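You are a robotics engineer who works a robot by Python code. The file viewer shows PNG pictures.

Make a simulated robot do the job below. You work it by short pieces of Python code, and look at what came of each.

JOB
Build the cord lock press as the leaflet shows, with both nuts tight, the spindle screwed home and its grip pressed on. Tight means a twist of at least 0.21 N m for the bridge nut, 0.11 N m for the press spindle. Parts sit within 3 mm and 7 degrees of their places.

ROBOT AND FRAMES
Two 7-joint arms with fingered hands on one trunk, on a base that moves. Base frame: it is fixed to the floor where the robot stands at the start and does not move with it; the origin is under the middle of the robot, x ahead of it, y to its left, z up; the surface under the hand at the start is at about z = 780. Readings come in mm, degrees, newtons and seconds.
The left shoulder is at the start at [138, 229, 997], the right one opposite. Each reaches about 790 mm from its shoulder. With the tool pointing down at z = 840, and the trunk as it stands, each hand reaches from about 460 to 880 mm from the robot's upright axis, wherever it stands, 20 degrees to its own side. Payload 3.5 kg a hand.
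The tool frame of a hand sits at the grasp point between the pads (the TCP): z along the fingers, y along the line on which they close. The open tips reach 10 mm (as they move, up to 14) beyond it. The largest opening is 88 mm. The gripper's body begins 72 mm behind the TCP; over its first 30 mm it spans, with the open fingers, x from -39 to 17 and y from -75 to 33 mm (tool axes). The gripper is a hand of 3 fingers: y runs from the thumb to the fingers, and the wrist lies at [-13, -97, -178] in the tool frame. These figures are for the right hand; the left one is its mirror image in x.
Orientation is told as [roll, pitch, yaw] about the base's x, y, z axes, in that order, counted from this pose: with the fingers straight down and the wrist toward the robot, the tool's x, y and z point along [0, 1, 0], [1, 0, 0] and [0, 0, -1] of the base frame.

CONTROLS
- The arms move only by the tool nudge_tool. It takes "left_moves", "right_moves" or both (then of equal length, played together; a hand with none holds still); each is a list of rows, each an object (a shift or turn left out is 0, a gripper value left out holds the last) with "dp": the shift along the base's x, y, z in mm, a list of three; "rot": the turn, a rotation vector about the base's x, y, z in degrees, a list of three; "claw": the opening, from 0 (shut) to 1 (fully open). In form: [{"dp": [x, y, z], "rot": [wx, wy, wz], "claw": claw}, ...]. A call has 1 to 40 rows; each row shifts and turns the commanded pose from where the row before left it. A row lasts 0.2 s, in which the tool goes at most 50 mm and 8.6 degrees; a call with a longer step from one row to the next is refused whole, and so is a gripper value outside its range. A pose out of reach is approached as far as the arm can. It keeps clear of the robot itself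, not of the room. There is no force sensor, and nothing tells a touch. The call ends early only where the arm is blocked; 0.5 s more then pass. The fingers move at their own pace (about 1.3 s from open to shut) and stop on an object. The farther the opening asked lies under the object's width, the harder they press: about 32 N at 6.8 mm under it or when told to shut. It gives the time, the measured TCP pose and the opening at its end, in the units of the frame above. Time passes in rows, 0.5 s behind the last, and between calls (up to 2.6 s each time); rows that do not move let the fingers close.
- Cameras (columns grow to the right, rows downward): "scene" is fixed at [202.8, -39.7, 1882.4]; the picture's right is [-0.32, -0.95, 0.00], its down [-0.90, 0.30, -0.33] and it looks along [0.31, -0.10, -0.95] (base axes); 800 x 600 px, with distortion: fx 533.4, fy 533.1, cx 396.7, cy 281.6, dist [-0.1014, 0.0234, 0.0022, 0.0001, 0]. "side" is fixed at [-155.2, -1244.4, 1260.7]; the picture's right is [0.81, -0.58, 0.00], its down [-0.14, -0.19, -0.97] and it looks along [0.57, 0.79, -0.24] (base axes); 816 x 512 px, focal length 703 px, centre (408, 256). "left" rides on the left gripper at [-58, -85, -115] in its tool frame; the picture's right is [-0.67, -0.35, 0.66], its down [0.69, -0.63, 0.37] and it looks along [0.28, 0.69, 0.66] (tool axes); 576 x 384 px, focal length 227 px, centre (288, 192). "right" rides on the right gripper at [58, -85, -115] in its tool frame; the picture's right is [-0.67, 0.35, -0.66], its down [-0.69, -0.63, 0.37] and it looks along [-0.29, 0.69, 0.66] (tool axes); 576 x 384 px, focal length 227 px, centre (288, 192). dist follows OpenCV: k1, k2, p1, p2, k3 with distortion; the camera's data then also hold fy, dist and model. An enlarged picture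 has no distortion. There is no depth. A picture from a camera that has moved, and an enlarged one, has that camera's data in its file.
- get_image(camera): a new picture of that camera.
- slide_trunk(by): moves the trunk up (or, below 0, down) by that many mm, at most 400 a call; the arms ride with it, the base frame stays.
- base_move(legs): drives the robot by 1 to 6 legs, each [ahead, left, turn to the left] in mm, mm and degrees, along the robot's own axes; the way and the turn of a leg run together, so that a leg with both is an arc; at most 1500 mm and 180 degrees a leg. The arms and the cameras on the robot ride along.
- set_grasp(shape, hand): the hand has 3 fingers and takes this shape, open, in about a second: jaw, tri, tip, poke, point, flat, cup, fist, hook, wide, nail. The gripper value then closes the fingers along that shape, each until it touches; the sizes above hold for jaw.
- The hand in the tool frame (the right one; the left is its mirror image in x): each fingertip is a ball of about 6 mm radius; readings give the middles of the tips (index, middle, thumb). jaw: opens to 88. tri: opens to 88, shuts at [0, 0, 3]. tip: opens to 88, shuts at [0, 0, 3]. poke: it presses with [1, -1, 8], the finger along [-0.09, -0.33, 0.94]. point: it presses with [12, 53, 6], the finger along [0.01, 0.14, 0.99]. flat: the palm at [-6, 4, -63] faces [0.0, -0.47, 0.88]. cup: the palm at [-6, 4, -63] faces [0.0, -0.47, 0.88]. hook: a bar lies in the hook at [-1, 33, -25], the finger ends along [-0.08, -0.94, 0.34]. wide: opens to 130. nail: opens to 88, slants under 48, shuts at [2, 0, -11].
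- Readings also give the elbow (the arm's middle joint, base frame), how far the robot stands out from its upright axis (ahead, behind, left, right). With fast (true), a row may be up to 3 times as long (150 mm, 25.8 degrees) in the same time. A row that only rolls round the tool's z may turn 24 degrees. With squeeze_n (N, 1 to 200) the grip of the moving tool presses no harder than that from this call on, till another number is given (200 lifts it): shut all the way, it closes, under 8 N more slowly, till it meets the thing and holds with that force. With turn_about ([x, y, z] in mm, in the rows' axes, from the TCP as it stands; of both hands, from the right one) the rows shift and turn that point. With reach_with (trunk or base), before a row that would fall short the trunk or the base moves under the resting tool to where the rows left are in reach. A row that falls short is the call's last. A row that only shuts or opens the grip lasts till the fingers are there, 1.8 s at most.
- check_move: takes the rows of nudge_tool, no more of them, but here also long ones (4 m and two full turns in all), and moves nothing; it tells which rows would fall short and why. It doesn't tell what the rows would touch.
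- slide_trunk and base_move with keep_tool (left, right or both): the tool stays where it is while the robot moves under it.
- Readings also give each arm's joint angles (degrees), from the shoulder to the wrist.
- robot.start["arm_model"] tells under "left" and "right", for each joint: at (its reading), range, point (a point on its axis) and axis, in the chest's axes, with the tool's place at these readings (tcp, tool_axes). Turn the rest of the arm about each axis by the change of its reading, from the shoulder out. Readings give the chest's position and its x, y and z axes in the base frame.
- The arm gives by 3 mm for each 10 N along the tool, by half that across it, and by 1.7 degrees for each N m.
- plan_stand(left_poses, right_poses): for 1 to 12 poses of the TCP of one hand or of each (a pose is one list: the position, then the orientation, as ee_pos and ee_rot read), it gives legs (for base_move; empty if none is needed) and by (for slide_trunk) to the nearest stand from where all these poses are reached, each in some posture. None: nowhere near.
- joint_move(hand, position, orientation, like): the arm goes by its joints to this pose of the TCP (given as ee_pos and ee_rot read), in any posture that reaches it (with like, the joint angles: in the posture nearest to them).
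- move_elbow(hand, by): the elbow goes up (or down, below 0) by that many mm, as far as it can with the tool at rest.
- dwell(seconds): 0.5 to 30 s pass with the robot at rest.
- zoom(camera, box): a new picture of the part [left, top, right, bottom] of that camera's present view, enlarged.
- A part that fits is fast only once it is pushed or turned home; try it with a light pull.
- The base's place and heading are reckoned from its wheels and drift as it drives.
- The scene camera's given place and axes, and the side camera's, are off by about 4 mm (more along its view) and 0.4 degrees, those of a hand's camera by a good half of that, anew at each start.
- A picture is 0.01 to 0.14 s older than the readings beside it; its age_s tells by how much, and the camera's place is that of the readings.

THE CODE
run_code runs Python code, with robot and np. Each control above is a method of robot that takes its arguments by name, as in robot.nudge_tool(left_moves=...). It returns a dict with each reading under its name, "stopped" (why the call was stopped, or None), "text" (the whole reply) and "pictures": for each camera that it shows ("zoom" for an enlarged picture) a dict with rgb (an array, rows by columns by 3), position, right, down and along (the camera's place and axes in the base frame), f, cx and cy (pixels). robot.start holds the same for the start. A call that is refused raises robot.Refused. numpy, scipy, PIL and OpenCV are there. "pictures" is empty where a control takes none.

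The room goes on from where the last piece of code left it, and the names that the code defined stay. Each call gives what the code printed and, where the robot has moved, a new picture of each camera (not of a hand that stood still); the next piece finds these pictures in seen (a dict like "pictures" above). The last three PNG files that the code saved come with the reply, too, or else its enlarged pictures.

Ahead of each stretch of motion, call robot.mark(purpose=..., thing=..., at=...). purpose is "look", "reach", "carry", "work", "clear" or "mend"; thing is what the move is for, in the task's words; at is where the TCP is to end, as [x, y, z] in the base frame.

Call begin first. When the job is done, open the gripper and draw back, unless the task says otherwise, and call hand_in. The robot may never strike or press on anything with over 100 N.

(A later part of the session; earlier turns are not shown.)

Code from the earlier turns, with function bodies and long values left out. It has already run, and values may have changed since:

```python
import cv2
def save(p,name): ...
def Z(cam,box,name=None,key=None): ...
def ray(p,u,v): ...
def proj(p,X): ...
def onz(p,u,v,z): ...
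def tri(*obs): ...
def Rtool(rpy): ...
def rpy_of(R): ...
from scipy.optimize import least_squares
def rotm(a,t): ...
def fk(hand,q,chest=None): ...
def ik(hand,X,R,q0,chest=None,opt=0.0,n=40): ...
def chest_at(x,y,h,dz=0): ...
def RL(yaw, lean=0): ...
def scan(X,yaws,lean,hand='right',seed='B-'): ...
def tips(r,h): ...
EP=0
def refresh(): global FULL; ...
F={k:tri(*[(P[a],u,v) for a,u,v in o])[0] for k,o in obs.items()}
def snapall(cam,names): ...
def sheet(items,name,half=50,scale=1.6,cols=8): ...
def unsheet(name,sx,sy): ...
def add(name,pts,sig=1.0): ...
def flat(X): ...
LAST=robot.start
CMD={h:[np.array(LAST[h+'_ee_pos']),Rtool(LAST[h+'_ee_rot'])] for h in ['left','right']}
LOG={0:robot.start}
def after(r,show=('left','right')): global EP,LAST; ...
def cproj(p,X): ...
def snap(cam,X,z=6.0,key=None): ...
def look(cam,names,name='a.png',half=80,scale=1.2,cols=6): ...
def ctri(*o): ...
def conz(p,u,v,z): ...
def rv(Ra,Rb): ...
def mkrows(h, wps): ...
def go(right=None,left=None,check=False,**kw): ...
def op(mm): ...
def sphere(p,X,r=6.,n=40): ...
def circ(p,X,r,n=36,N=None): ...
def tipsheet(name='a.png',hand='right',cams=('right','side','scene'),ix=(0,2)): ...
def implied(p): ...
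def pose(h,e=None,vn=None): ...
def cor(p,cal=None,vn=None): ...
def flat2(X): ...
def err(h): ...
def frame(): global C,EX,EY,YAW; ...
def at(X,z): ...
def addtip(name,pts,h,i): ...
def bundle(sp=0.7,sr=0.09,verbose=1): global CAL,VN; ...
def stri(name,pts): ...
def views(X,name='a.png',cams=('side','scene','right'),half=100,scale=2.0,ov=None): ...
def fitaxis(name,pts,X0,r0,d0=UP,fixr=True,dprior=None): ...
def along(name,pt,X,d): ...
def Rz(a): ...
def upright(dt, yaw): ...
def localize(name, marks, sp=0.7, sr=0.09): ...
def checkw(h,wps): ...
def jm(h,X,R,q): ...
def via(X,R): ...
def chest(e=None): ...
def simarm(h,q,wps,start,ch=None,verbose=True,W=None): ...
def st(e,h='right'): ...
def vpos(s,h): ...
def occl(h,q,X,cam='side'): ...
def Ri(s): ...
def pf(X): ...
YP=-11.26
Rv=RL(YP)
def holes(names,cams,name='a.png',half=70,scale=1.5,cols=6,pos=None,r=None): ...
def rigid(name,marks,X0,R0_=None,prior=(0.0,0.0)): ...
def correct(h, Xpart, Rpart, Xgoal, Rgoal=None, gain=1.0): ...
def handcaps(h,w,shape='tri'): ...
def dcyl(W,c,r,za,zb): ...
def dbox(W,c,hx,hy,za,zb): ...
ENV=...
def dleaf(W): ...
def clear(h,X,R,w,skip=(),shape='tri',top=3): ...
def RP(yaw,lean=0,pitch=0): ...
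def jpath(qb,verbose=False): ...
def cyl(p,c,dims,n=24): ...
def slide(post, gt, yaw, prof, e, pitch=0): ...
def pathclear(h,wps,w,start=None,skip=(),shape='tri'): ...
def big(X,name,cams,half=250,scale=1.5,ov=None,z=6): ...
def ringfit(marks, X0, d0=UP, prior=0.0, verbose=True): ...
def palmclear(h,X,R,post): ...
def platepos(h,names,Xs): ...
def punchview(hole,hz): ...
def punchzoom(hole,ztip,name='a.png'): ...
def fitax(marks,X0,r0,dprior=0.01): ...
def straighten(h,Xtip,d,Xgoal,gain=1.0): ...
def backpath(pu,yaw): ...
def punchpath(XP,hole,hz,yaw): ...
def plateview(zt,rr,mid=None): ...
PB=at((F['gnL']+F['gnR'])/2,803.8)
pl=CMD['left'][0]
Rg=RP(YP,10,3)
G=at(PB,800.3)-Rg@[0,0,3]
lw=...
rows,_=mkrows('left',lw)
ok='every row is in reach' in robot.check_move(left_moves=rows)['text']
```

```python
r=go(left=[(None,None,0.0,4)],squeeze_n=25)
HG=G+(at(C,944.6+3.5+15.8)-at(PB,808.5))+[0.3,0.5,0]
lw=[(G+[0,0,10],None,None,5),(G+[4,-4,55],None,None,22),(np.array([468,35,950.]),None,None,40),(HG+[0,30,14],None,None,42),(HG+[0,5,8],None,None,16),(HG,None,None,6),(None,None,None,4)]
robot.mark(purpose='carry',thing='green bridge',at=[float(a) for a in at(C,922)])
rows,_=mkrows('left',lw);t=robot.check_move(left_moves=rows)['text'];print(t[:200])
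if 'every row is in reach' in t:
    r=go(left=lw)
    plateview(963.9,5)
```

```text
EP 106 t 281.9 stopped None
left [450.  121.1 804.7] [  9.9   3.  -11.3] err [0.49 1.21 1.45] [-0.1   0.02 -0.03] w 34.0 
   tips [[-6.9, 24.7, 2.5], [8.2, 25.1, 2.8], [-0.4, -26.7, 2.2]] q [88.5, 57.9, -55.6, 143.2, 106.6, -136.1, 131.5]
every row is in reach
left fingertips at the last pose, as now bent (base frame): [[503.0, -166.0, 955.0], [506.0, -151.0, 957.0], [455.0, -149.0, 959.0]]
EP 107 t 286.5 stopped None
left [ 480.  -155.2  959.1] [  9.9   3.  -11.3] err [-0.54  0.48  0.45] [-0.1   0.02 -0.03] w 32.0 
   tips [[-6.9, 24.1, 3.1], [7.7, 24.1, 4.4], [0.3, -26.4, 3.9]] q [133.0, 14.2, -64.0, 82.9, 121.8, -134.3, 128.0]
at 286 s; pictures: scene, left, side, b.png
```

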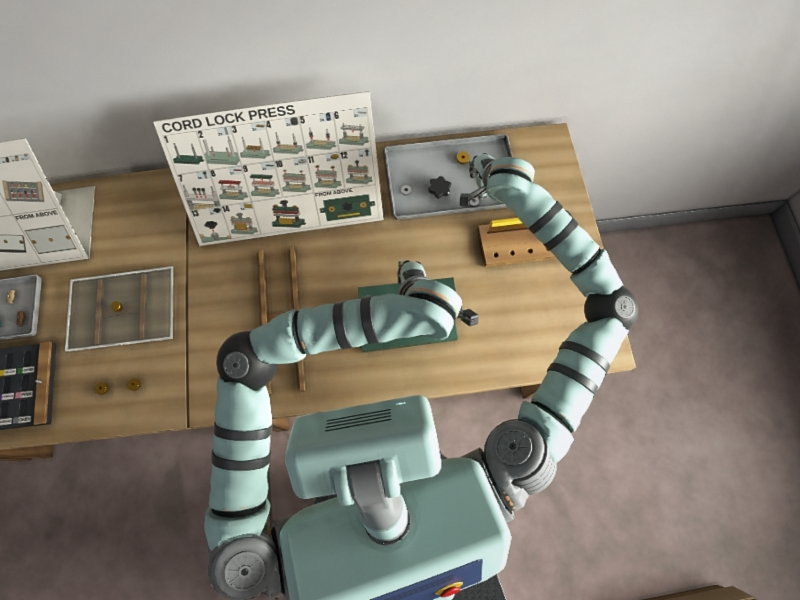

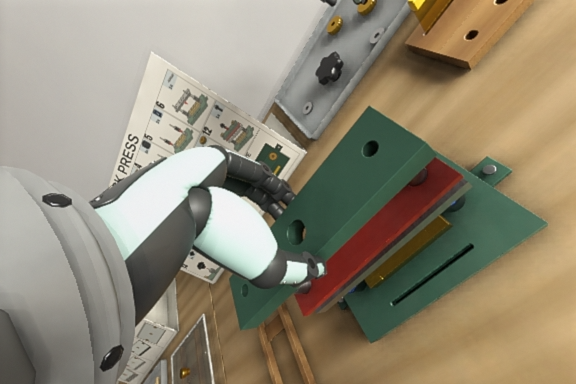

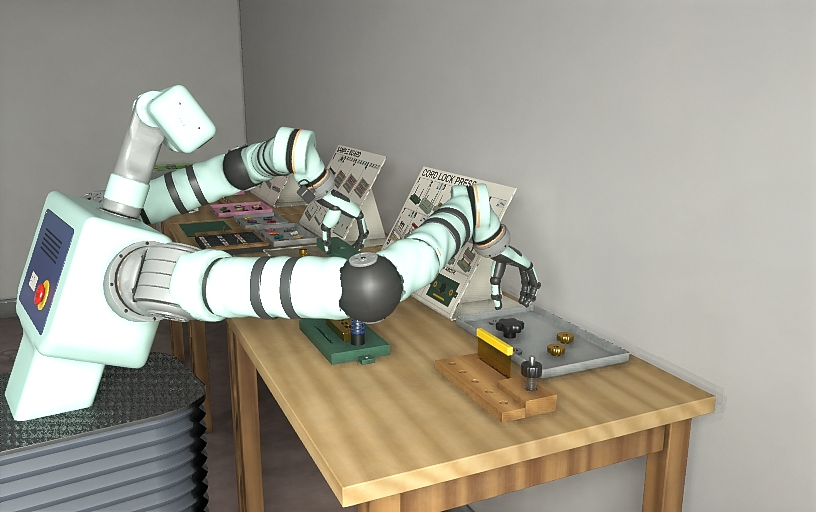

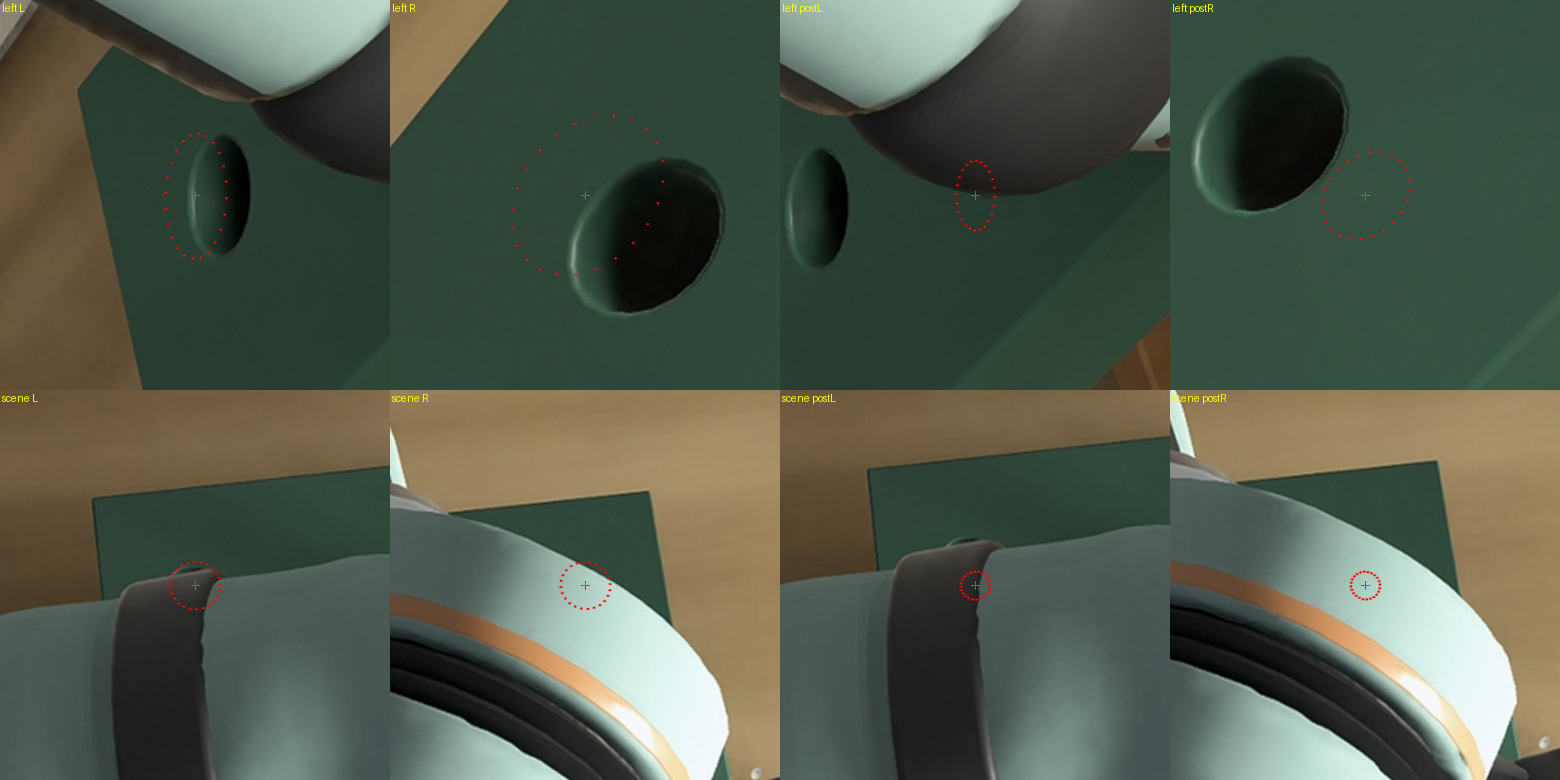

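```python
zt=961.5
HP={'BR':at(C+22*EX-88*EY,zt),'FR':at(C-22*EX-88*EY,zt),'FRb':at(C-22*EX-88*EY,zt-16),'BL':at(C+22*EX+88*EY,zt),'FL':at(C-22*EX+88*EY,zt),'FLb':at(C-22*EX+88*EY,zt-16),'M':at(C,zt),'L':at(F['postL'],zt),'R':at(F['postR'],zt)}
HP.update({n:F[n] for n in ('scrR','cFR','cFL','slotL','slotR','cBR')})
holes(list(HP),['left'],'a.png',half=100,scale=1.55,cols=5,pos=HP)
holes(['BR','BL','FL','M','L'],['scene','side'],'b.png',half=70,scale=2.2,cols=5,pos=HP)
```

```text
at 286 s; pictures: a.png, b.png
```

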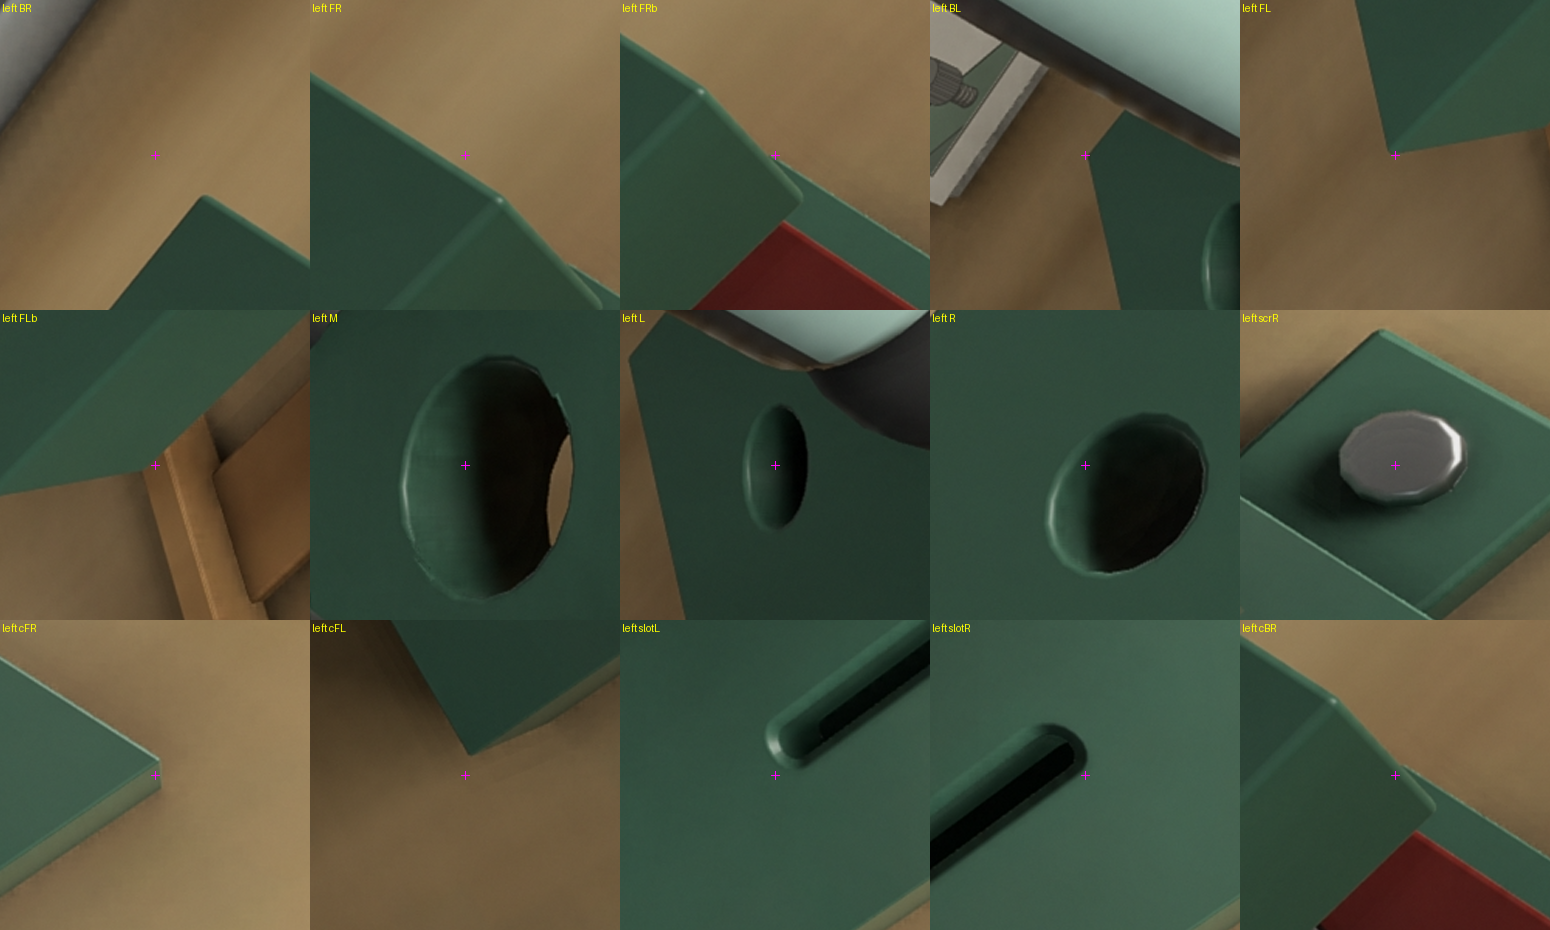

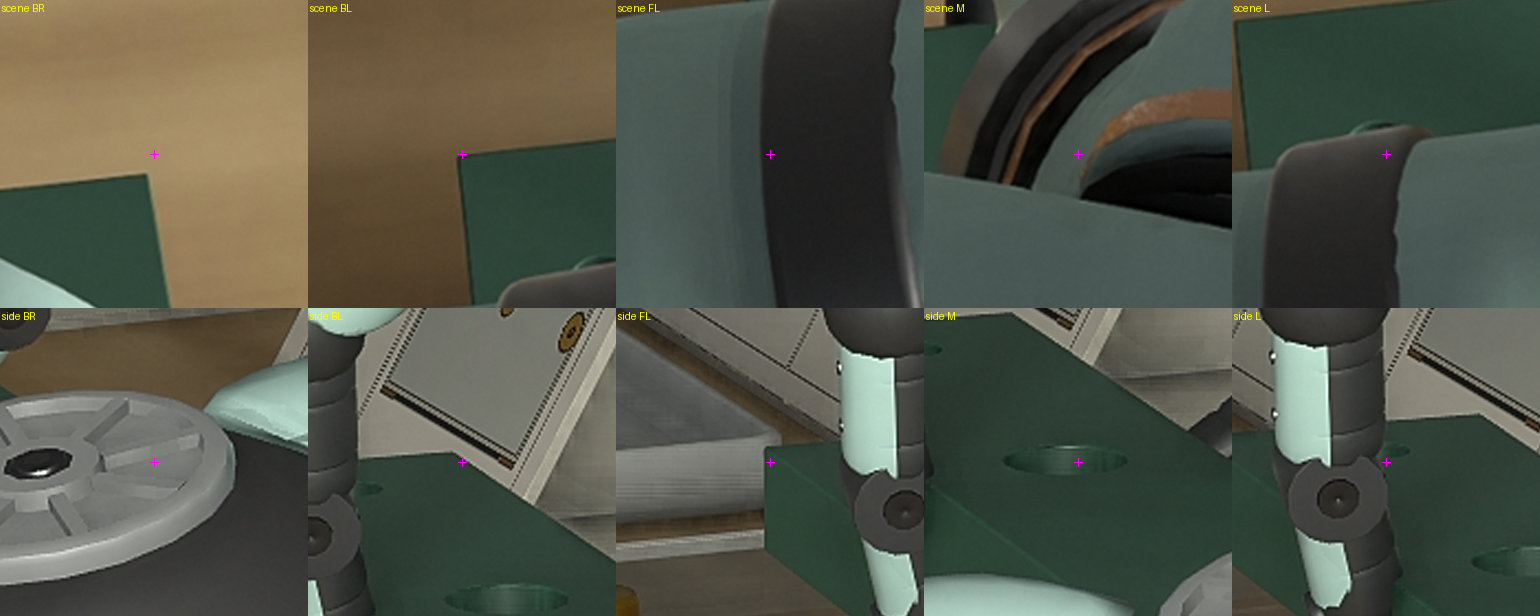

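```python
def rigid2(marks,X0,R0_=None,prior=(0.0,0.0)):
    R0_=Rz(YP) if R0_ is None else R0_
    o=[(cor(unsheet(n,a,b)[0]),)+unsheet(n,a,b)[1:3]+(np.array(m,float),) for n,a,b,m in marks]
    def un(x): return X0+x[:3],cv2.Rodrigues(np.radians(x[3:]))[0]@R0_
    def f(x):
        X,R=un(x);r=[]
        for p,u,v,m in o:
            W=X+R@m;r+=list((proj(p,W)-[u,v])*((W-p['position'])@p['along'])/p['f'])
        return np.r_[r,x[:3]*prior[0],x[3:]*prior[1]]
    s=least_squares(f,np.zeros(6));X,R=un(s.x);print('part',pf(X),'rot(x,y,z in press axes)',(Rz(YP).T@rv(Rz(YP),R)).round(2),'res',s.fun[:-6].round(2));return X,R
print(pf(F['scrR']),pf(F['cFR']),pf(F['cFL']),pf(F['slotL']),pf(F['slotR']))
localize('a.png',[(1403,457,'scrR'),(160,760,'cFR'),(470,757,'cFL')])
mk=[('a.png',204,193,(22,-88,0)),('a.png',502,197,(-22,-88,0)),('a.png',805,199,(-22,-88,-16)),('a.png',1087,157,(22,88,0)),('a.png',1388,156,(-22,88,0)),('a.png',147,471,(-22,88,-16)),('a.png',487,479,(0,0,0)),('a.png',775,468,(0,70,0)),('a.png',1127,495,(0,-70,0)),
('b.png',148,173,(22,-88,0)),('b.png',456,156,(22,88,0)),('b.png',456,451,(22,88,0)),('b.png',764,447,(-22,88,0)),('b.png',1065,460,(0,0,0))]
XG,RG=rigid2(mk,at(C,961))
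print([pf(XG+RG@m) for m in ([0,70,-16],[0,-70,-16])])
```

```text
[   0.4 -111.7  791.2] [-59.4 -99.6 800.5] [-60.   99.4 800.5] [-42.9  49.9 802.3] [-44.8 -51.  804.6]
loc ('left', 107) [-0.55  1.33  1.04  0.03  0.02  0.12] [-0.6 -1.4 -0.1  0.8  0.4  1. ]
part [ -1.5   1.2 961.1] rot(x,y,z in press axes) [ 1.24  0.74 -0.43] res [-0.21 -0.29  0.22 -0.03  0.26 -0.01 -0.31 -0.41 -0.22  0.01 -0.19 -0.05 -0.33 -0.32 -0.06 -0.22 -0.22 -0.05 -0.17  0.33 -0.23  0.25 -0.29  0.27 -0.39  0.22
 -0.01  0.5 ]
[array([ -1.2,  71.6, 946.7]), array([ -2.2, -68.4, 943.6])]
at 286 s; pictures: none, as the robot has not moved
```

```python
Pn,Rn=correct('left',XG,RG,at(C,XG[2]+2),gain=1.0);print(Pn-CMD['left'][0])
r=go(left=[(CMD['left'][0]+[0,0,1.5],None,None,2),(Pn,Rn,None,2,2),(None,None,None,4)])
def bridgeview(zt):
    HP={'BR':at(C+22*EX-88*EY,zt),'FR':at(C-22*EX-88*EY,zt),'FRb':at(C-22*EX-88*EY,zt-16),'BL':at(C+22*EX+88*EY,zt),'FL':at(C-22*EX+88*EY,zt),'FLb':at(C-22*EX+88*EY,zt-16),'M':at(C,zt),'L':at(F['postL'],zt),'R':at(F['postR'],zt)}
    HP.update({n:F[n] for n in ('scrR','cFR','cFL')})
    holes(list(HP),['left'],'a.png',half=100,scale=1.3,cols=6,pos=HP)
    holes(['BR','BL','FL','M','L'],['scene','side'],'b.png',half=70,scale=2.2,cols=5,pos=HP)
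bridgeview(963)
```

```text
[ 1.245 -1.556  2.051]
EP 108 t 287.7 stopped None
left [ 481.4 -155.1  961.6] [  8.9   2.3 -10.8] err [-0.39  2.13  0.9 ] [0.14 0.01 0.08] w 32.5 
   tips [[-6.9, 24.1, 3.1], [6.3, 24.8, 4.2], [0.3, -26.4, 3.9]] q [132.0, 14.1, -62.9, 83.1, 120.5, -134.8, 128.9]
at 288 s; pictures: scene, side, a.png, b.png
```

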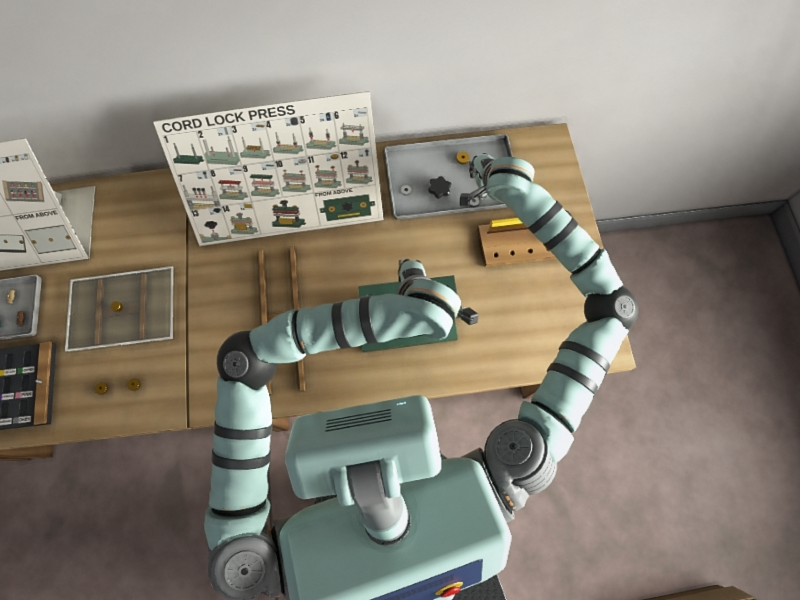

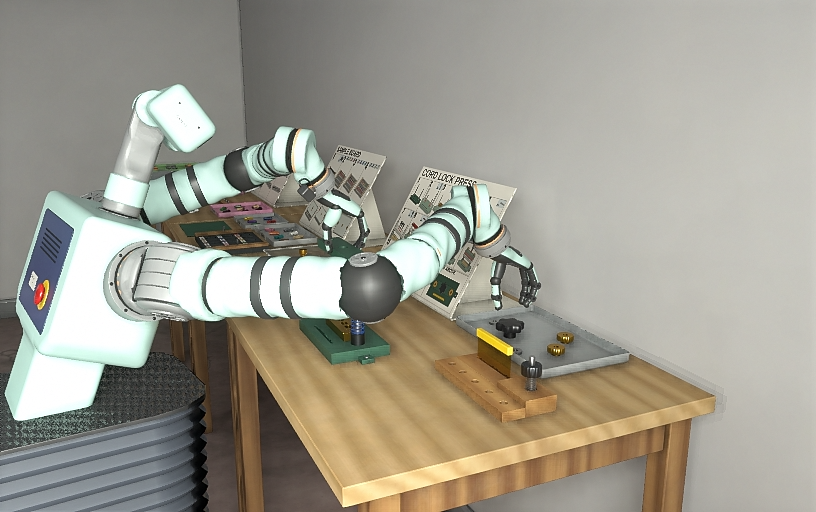

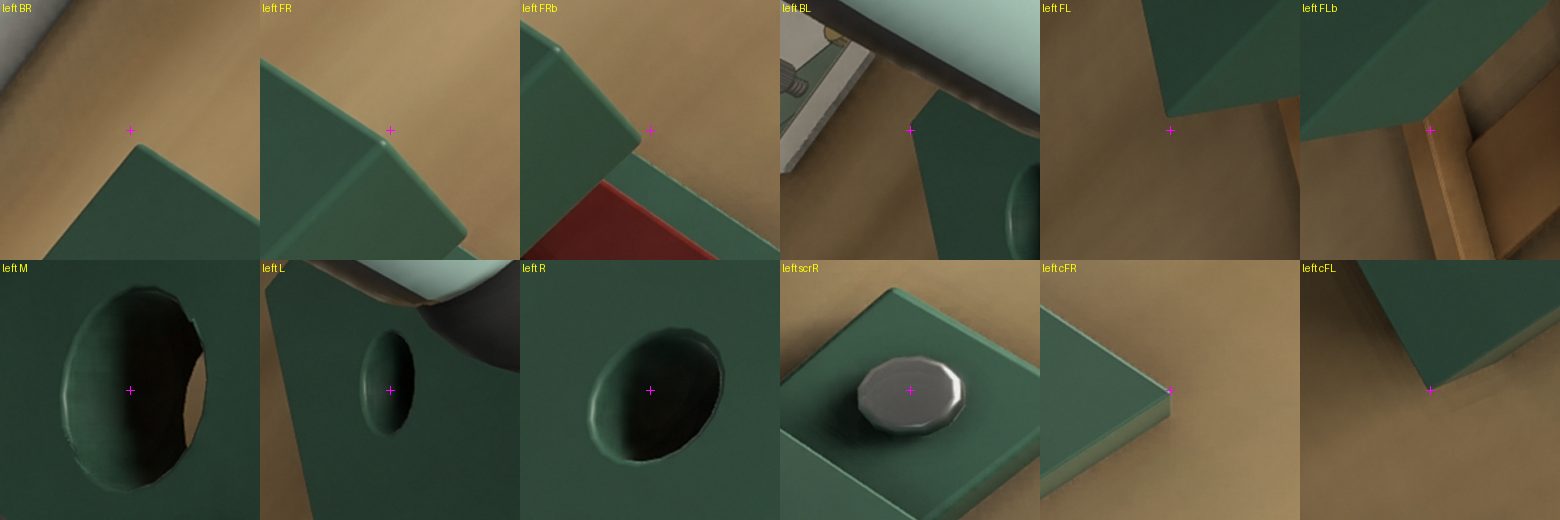

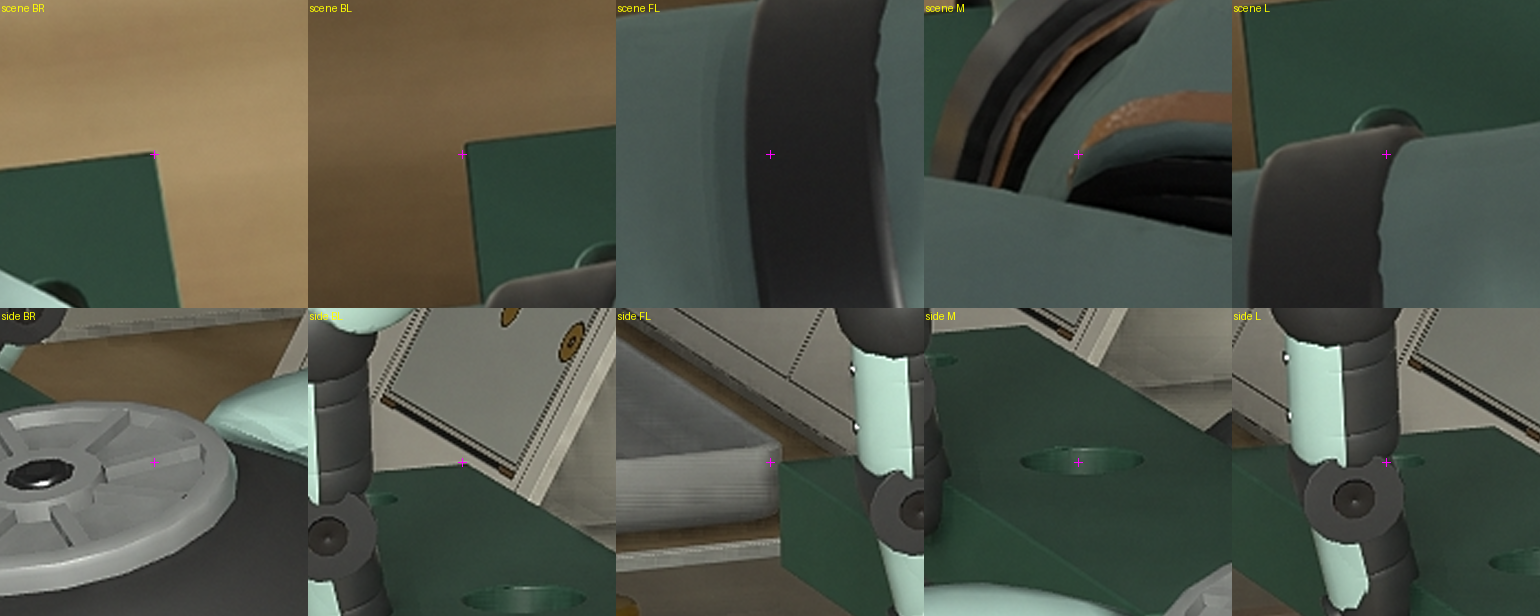

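```python
localize('a.png',[(911,394,'scrR'),(1170,393,'cFR'),(1430,392,'cFL')])
mk=[('a.png',139,143,(22,-88,0)),('a.png',386,139,(-22,-88,0)),('a.png',643,141,(-22,-88,-16)),('a.png',910,124,(22,88,0)),('a.png',1167,118,(-22,88,0)),('a.png',1423,122,(-22,88,-16)),('a.png',134,390,(0,0,0)),('a.png',387,383,(0,70,0)),('a.png',656,396,(0,-70,0)),
('b.png',154,151,(22,-88,0)),('b.png',465,143,(22,88,0)),('b.png',470,463,(22,88,0)),('b.png',780,462,(-22,88,0)),('b.png',1081,460,(0,0,0))]
XG,RG=rigid2(mk,at(C,963))
print([pf(XG+RG@m) for m in ([0,70,-16],[0,-70,-16])],pf(F['postL']),pf(F['postR']))
```

```text
loc ('left', 108) [ 0.13 -0.18  0.22 -0.03 -0.01  0.01] [-0.3 -0.6  0.1  0.4  0.1 -0. ]
part [  0.8   0.1 962.7] rot(x,y,z in press axes) [ 0.23  0.31 -0.36] res [-0.25 -0.38  0.15  0.07  0.34 -0.05 -0.01 -0.29 -0.12  0.13  0.23 -0.07 -0.33 -0.24  0.16 -0.15 -0.28  0.01 -0.1   0.46 -0.51  0.34  0.05 -0.15 -0.29 -0.28
  0.29  0.52]
[array([  1.1,  70.2, 946.9]), array([  0.3, -69.8, 946.4])] [  0.   70.  944.4] [  0.  -70.  944.4]
at 288 s; pictures: none, as the robot has not moved
```

```python
Pn,Rn=correct('left',XG,RG,at(C,XG[2]),gain=0.7);Pn=Pn+EX*0.1
dzB=XG[2]-CMD['left'][0][2];print(dzB)
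r=go(left=[(Pn+[0,0,-0.5],Rn,None,2),(Pn+[0,0,-7],None,None,1.7),(Pn+[0,0,-20],None,None,3.3),(None,None,None,4)])
plateview(XG[2]-20,5)
```

```text
1.9547592606097624
EP 109 t 289.9 stopped None
left [ 480.4 -156.9  942. ] [  8.5   1.9 -10.7] err [-0.73  0.3   1.29] [-0.12 -0.13 -0.05] w 32.5 
   tips [[-6.9, 24.1, 3.1], [7.0, 23.6, 3.2], [-0.7, -26.1, 2.6]] q [129.9, 14.1, -64.1, 85.8, 117.7, -133.1, 130.0]
at 290 s; pictures: scene, left, side, b.png
```

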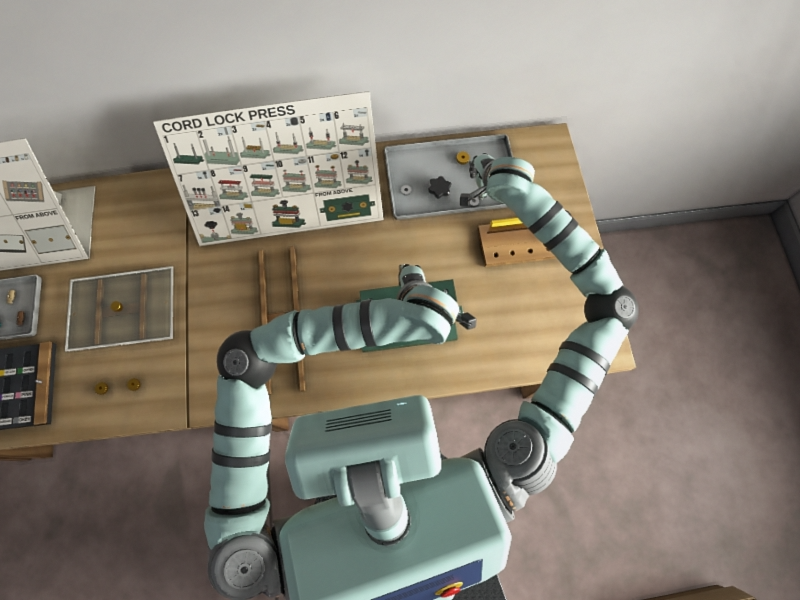

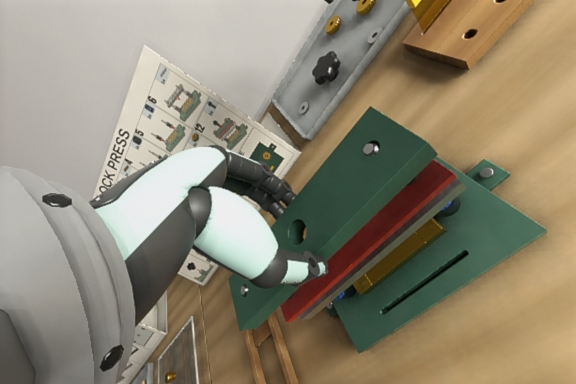

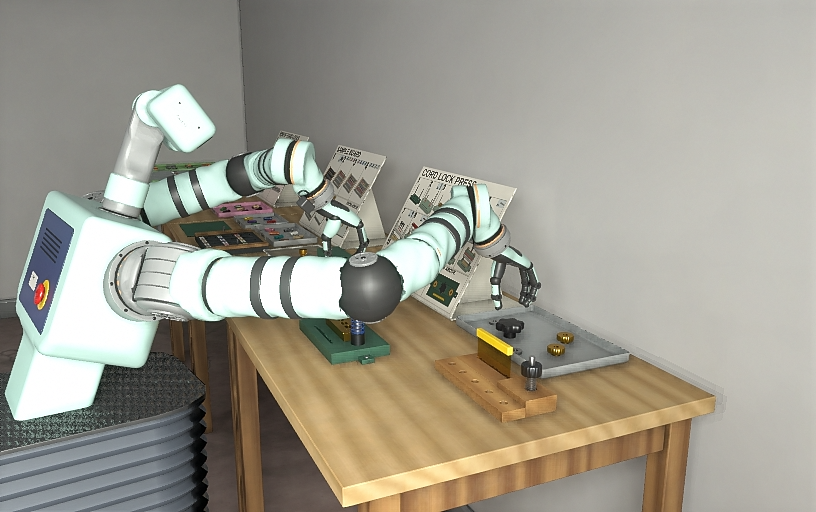

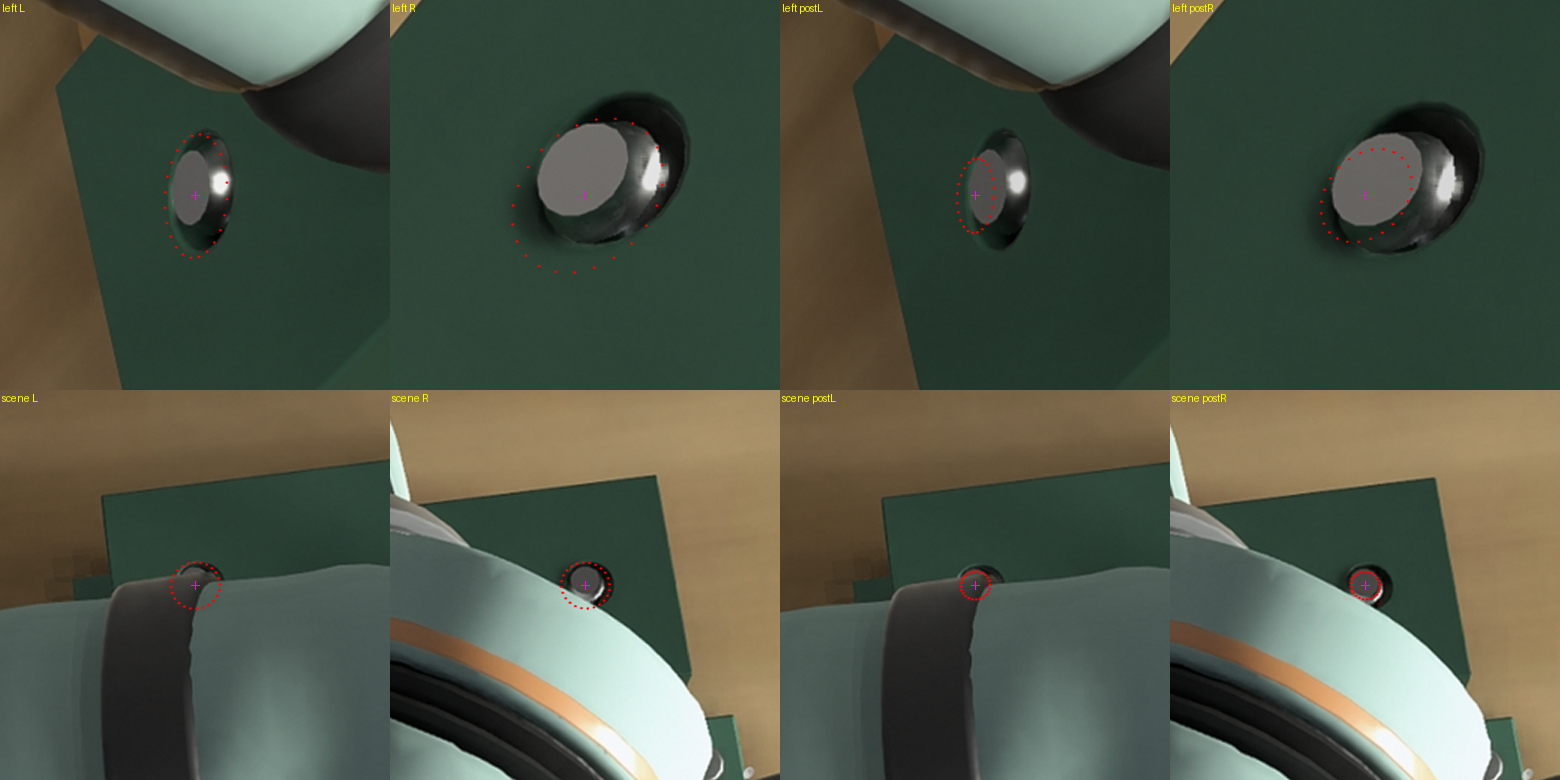

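```python
p=CMD['left'][0]+EY*0.8
r=go(left=[(at(p,930),None,None,3.6),(at(p,924.3),None,None,2.8),(None,None,None,4)])
plateview(926.6,4.8)
ENV['bridge']=lambda W:dbox(W,C,22,88,910.6,926.6)
pl,Rl_=CMD['left']
for X,yaw in (([510,120,950],-60),([540,120,950],-75),([560,130,950],-60),([560,140,930],-50)):
    R=RL(yaw);lw=[(pl+[0,0,24],None,None,12),(at(pl,975)+EY*30,Rv,None,25),(np.array(X,float),R,None,45)]
    o=simarm('left',LAST['left_joint angles'],lw,st(EP,'left'),verbose=False)
    cp=np.array(X)+R@[-58,-85,-115];ax=[R@np.array(a) for a in ([-0.67,-0.35,0.66],[0.69,-0.63,0.37],[0.28,0.69,0.66])]
    print(X,yaw,o[-1][0].round(),o[-1][1].round(),[(np.array([288,192])+227*np.array([(T_-cp)@ax[0],(T_-cp)@ax[1]])/((T_-cp)@ax[2])).round() for T_ in (at(F['postL'],950),at(C,990),at(F['postR'],950),at(C-43*EX,800))])
```

```text
EP 110 t 291.6 stopped None
left [ 481.4 -155.2  926.4] [  8.3   2.  -10.8] err [0.12 1.22 2.1 ] [-0.3   0.   -0.14] w 32.5 
   tips [[-6.9, 24.1, 3.1], [7.0, 23.6, 3.2], [-0.7, -26.1, 2.6]] q [127.3, 13.5, -64.0, 87.2, 115.7, -133.7, 131.2]
[510, 120, 950] -60 [  82.   49.  -11.  116.  133. -131.   59.] [402. 383. 911.] [array([313.,  38.]), array([300., -42.]), array([329., -41.]), array([404.,  72.])]
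[540, 120, 950] -75 [  84.   44.  -10.  103.  138. -135.   42.] [413. 360. 907.] [array([294.,  51.]), array([270., -10.]), array([291.,  -4.]), array([374.,  81.])]
[560, 130, 950] -60 [  83.   46.  -11.  104.  129. -132.   50.] [410. 369. 910.] [array([357.,  -5.]), array([343., -94.]), array([366., -83.]), array([442.,  45.])]
[560, 140, 930] -50 [  79.   48.  -12.  110.  121. -128.   56.] [397. 385. 899.] [array([393., -66.]), array([ 393., -197.]), array([ 425., -174.]), array([491.,  11.])]
at 292 s; pictures: scene, left, side, b.png
```

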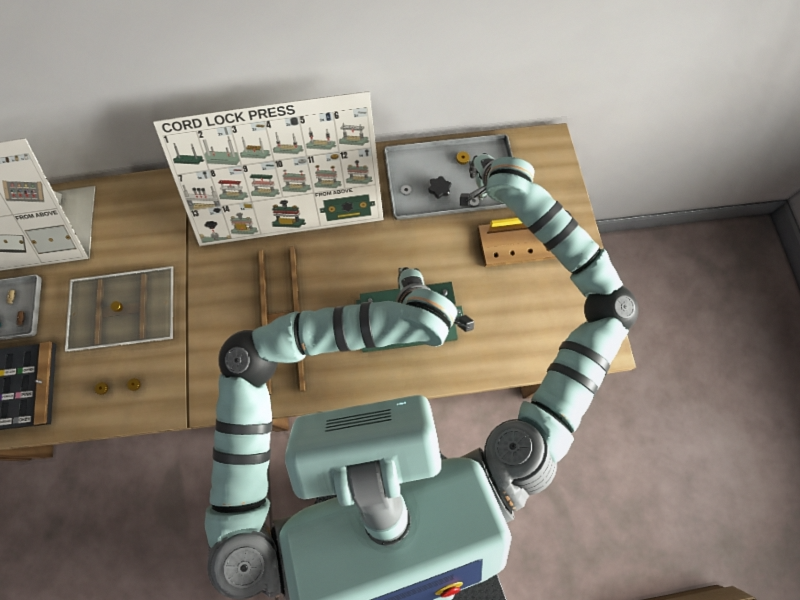

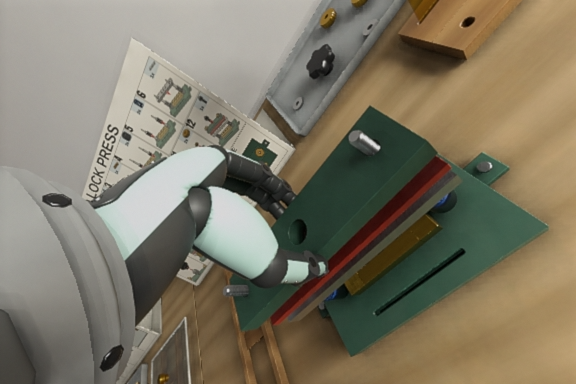

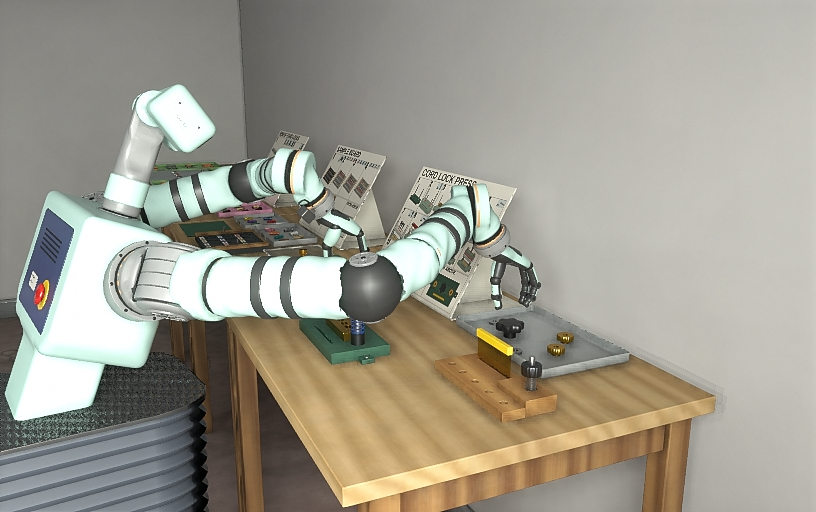

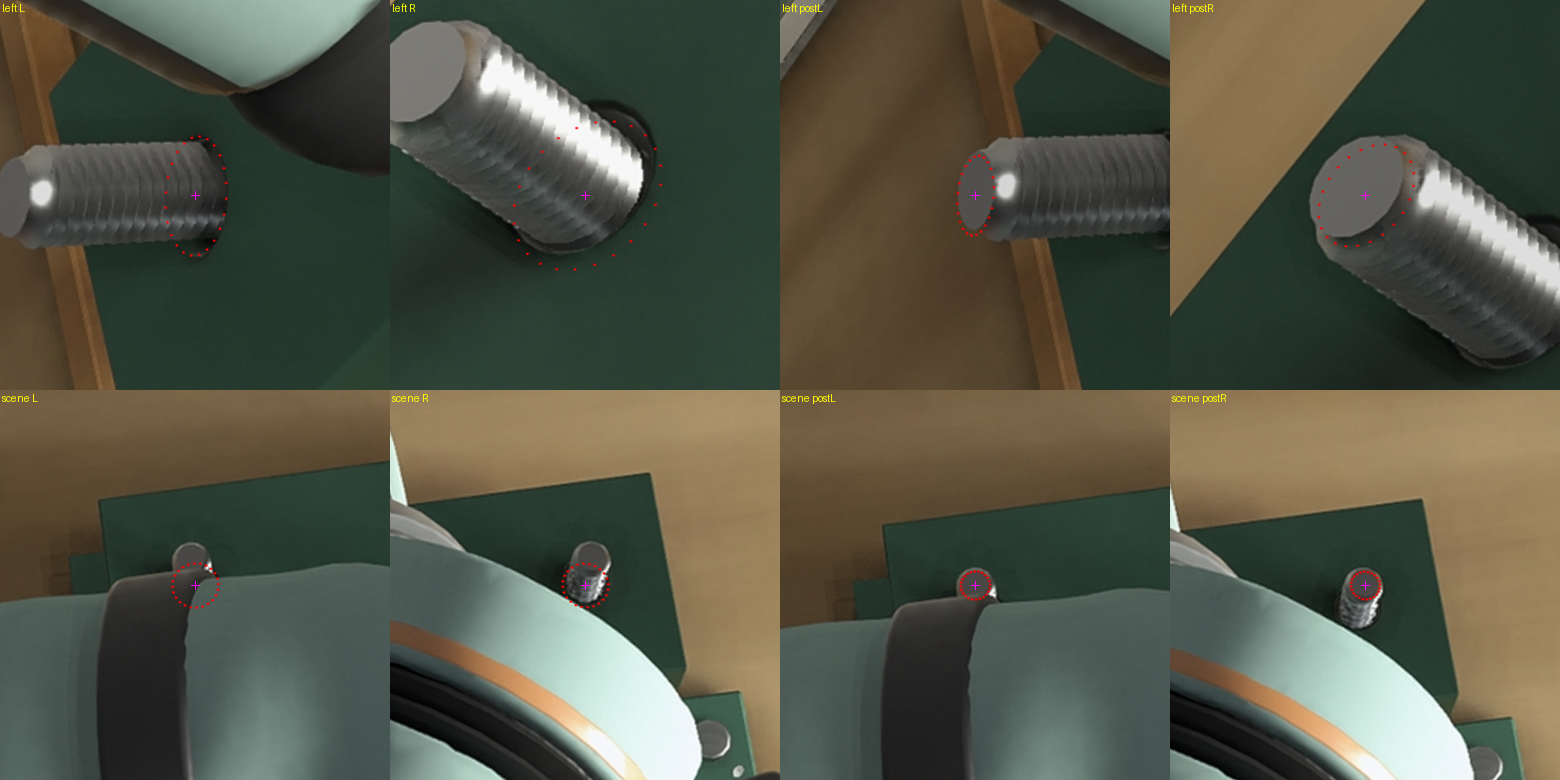

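```python
for X,yaw,pi in (([520,120,950],-62,-20),([520,130,960],-70,-18),([530,130,950],-60,-25)):
    R=RP(yaw,0,pi);lw=[(pl+[0,0,24],None,None,12),(at(pl,975)+EY*30,Rv,None,25),(np.array(X,float),R,None,45)]
    o=simarm('left',LAST['left_joint angles'],lw,st(EP,'left'),verbose=False)
    cp=np.array(X)+R@[-58,-85,-115];ax=[R@np.array(a) for a in ([-0.67,-0.35,0.66],[0.69,-0.63,0.37],[0.28,0.69,0.66])]
    print(X,yaw,o[-1][0].round(),o[-1][1].round(),cp.round(),[(np.array([288,192])+227*np.array([(T_-cp)@ax[0],(T_-cp)@ax[1]])/((T_-cp)@ax[2])).round() for T_ in (at(F['postL'],950),at(C,990),at(F['postR'],950),at(C-43*EX,800))])
for e_,L in LOG.items():
    if L.get('right_shape')=='nail': print(e_,L['right_ee_pos'],L['right_ee_rot'],L['right_grip_width'],L['right_fingertips'])
```

```text
[520, 120, 950] -62 [  68.   42.    4.  122.  118. -115.   41.] [375. 380. 838.] [ 413.  198. 1029.] [array([348.,  78.]), array([339.,  24.]), array([368.,  27.]), array([449., 112.])]
[520, 130, 960] -70 [  71.   42.    5.  116.  129. -121.   37.] [384. 377. 851.] [ 426.  220. 1043.] [array([331.,  93.]), array([318.,  47.]), array([341.,  50.]), array([417., 121.])]
[530, 130, 950] -60 [  64.   41.    7.  122.  114. -110.   35.] [363. 384. 823.] [ 417.  210. 1018.] [array([369.,  74.]), array([362.,  22.]), array([391.,  26.]), array([476., 110.])]
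15 [572.6, -446.9, 914.8] [-14.9, -0.3, 85.6] 88.2 [[1.3, 48.8, 2.1], [-8.5, -3.1, -37.3], [-0.7, -50.2, 1.2]]
16 [570.6, -447.0, 818.8] [-14.9, -0.3, 85.6] 44.2 [[-0.3, 28.2, -10.1], [-8.2, -3.1, -38.8], [-0.5, -29.0, -10.7]]
17 [573.6, -445.2, 792.6] [-14.9, -0.4, 85.5] 42.1 [[0.0, 27.2, -11.5], [-8.2, -3.1, -38.8], [-1.2, -27.7, -10.4]]
18 [572.8, -445.0, 800.1] [-14.9, -0.3, 85.5] 27.5 [[0.6, 18.1, -10.7], [-7.6, -2.7, -44.7], [1.7, -22.2, -11.0]]
19 [534.4, -405.6, 798.0] [-5.1, 0.0, -11.3] 26.9 [[1.6, 17.8, -11.6], [-7.6, -2.7, -44.7], [1.1, -22.0, -10.9]]
20 [533.5, -407.0, 794.9] [-5.2, 0.1, -11.3] 42.9 [[-0.4, 28.5, -10.9], [-7.7, -3.7, -39.5], [-0.7, -28.1, -10.5]]
21 [517.8, -403.1, 838.8] [-12.1, 0.2, 5.2] 43.0 [[-0.4, 28.5, -10.9], [-7.7, -3.7, -39.5], [-0.7, -28.1, -10.5]]
at 292 s; pictures: none, as the robot has not moved
```

```python
RLr=RP(-72,0,-3);XLr=np.array([530,125,985.])
lw=[(pl+[0,0,24],None,None,12),(at(pl,978)+EY*35,Rv,None,25),(XLr,RLr,None,40)]
pathclear('left',lw,58);o=simarm('left',LAST['left_joint angles'],lw,st(EP,'left'))
R=RLr;cp=XLr+R@[-58,-85,-115];ax=[R@np.array(a) for a in ([-0.67,-0.35,0.66],[0.69,-0.63,0.37],[0.28,0.69,0.66])]
print([(np.array([288,192])+227*np.array([(T_-cp)@ax[0],(T_-cp)@ax[1]])/((T_-cp)@ax[2])).round() for T_ in (at(F['postL'],950),at(C,990),at(F['postR'],950),at(C-43*EX,800))])
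_hc=handcaps
def handcaps(h,w,shape='tri'):
    if shape!='nail': return _hc(h,w,shape)
    yt=w/2+6
    cp=[((0,yt,-10.7),(1,yt+12,-18),6.5),((0,yt-2,-6),(0,yt-2,-6),2.5),((1,yt+12,-18),(5,yt+20,-36),7.5),((5,yt+20,-36),(9,22,-64),8.5),((-7,-3,-40),(-10,6,-24),7),((-10,6,-24),(-14,28,-27),7.5),((-14,28,-27),(-15,22,-64),8.5),
        ((0,-yt,-10.7),(0,-yt-14,-20),7),((0,-yt-14,-20),(0,-yt-20,-48),8),((0,-yt-20,-48),(0,-32,-74),13)]
    cp+=[((2,12,-78),(-2,-45,-104),16),((-12,12,-78),(-20,-45,-104),16),((-32,-4,-77),(-32,-16,-80),7),((-13,-62,-132),(-13,-80,-156),38),((-13,-97,-178),(-13,-97,-178),48),((61,-93,-123),(61,-93,-123),18),((20,-75,-140),(61,-93,-123),9)]
    s=np.array([1,1,1.]) if h=='right' else np.array([-1,1,1.]);pts=[];rs=[]
    for a,b,r in cp:
        n=max(2,int(np.linalg.norm(np.subtract(a,b))/3));pts+=list(np.linspace(a,b,n)*s);rs+=[r]*n
    return np.array(pts),np.array(rs)
for n in ('wasB','wasA'):
  for yaw in (-100,-85,-70,-40,-11,20,45,60,75):
    R=RL(yaw);X=at(F[n],781)
    o=simarm('right',LAST['right_joint angles'],[(X+[0,0,60],R),(X,R)],st(EP,'right'),verbose=False)
    q=o[-1][0];e_=np.linalg.norm(fk('right',q,chest())[0]-X)
    print(n,yaw,clear('right',X,R,36,skip=(n,'floor','table'),shape='nail',top=2),q.round(),o[-1][1].round(),round(e_))
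```

```text
[ 481. -156.  948.] (5.0, 'bridge', np.float64(0.25))
   [ 488. -122.  978.] (19.0, 'bridge', np.float64(0.14))
   [530. 125. 985.] (36.4, 'postL', np.float64(0.12))
[ 481. -156.  948.] [ 130.   14.  -63.   85.  119. -135.  130.] e0 m29 [ 419.  128. 1073.] 1073
[ 488. -122.  978.] [ 126.   23.  -57.   95.  117. -132.  131.] e0 m32 [ 434.  181. 1072.] 1072
[530. 125. 985.] [  86.   46.   -8.  104.  141. -135.   47.] e0 m23 [414. 366. 924.] 924
[array([318.,  78.]), array([299.,  22.]), array([317.,  22.]), array([391., 100.])]
wasB -100 [(3.0, 'trayF'), (12.9, 'knob')] [ 100.   54.  -73.   53.  109. -134.  167.] [ 418. -371.  975.] 5
wasB -85 [(2.2, 'trayF'), (21.6, 'knob')] [  96.   60.  -69.   65.  100. -127.  153.] [ 401. -400.  971.] 5
wasB -70 [(-5.8, 'trayF'), (16.1, 'nutB')] [  92.   65.  -64.   74.   91. -118.  138.] [ 383. -424.  966.] 5
wasB -40 [(-7.4, 'trayF'), (10.1, 'nutB')] [ 83.  73. -56.  84.  81. -95. 102.] [ 347. -461.  960.] 5
wasB -11 [(-6.6, 'trayF'), (17.0, 'nutB')] [ 76.  77. -48.  85.  84. -74.  62.] [ 322. -481.  954.] 5
wasB 20 [(-7.1, 'trayF'), (13.6, 'knob')] [ 71.  74. -39.  74. 105. -69.  12.] [ 321. -481.  938.] 5
wasB 45 [(-6.0, 'trayF'), (4.2, 'knob')] [ 74.  67. -33.  59. 122. -85. -20.] [ 346. -458.  927.] 5
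wasB 60 [(0.6, 'trayF'), (6.3, 'knob')] [ 80.  62. -32.  45. 130. -99. -34.] [ 372. -432.  931.] 5
wasB 75 [(10.2, 'trayF'), (13.5, 'knob')] [  93.   53.  -35.   18.  134. -116.  -52.] [ 413. -378.  960.] 5
wasA -100 [(-21.4, 'leaf'), (-7.3, 'trayL')] [ 106.   26.  -47.   23.   71. -133.  158.] [ 450. -230.  973.] 59
wasA -85 [(-9.0, 'leaf'), (-6.7, 'trayL')] [ 110.   19.  -57.    6.   70. -111.  131.] [ 447. -185.  979.] 18
wasA -70 [(-18.0, 'leaf'), (-5.8, 'trayL')] [ 105.   32.  -67.   34.   84. -113.  130.] [ 449. -258.  965.] 5
wasA -40 [(7.3, 'trayL'), (24.2, 'knob')] [  97.   46.  -62.   60.   77. -100.  106.] [ 431. -337.  951.] 5
wasA -11 [(22.4, 'trayF'), (24.0, 'trayL')] [ 91.  52. -55.  66.  76. -82.  70.] [ 413. -375.  939.] 5
wasA 20 [(5.4, 'trayL'), (22.4, 'knob')] [ 88.  52. -46.  60.  91. -73.  23.] [ 407. -382.  928.] 5
wasA 45 [(-4.5, 'trayL'), (7.9, 'knob')] [ 91.  46. -39.  42. 109. -81. -15.] [ 423. -352.  932.] 5
wasA 60 [(-7.5, 'trayL'), (2.9, 'knob')] [104.  35. -37.   6. 117. -92. -45.] [ 447. -279.  979.] 8
wasA 75 [(-7.5, 'trayL'), (2.5, 'knob')] [  96.   36.  -11.   22.  102. -111.  -42.] [ 440. -307.  949.] 33
at 292 s; pictures: none, as the robot has not moved
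```

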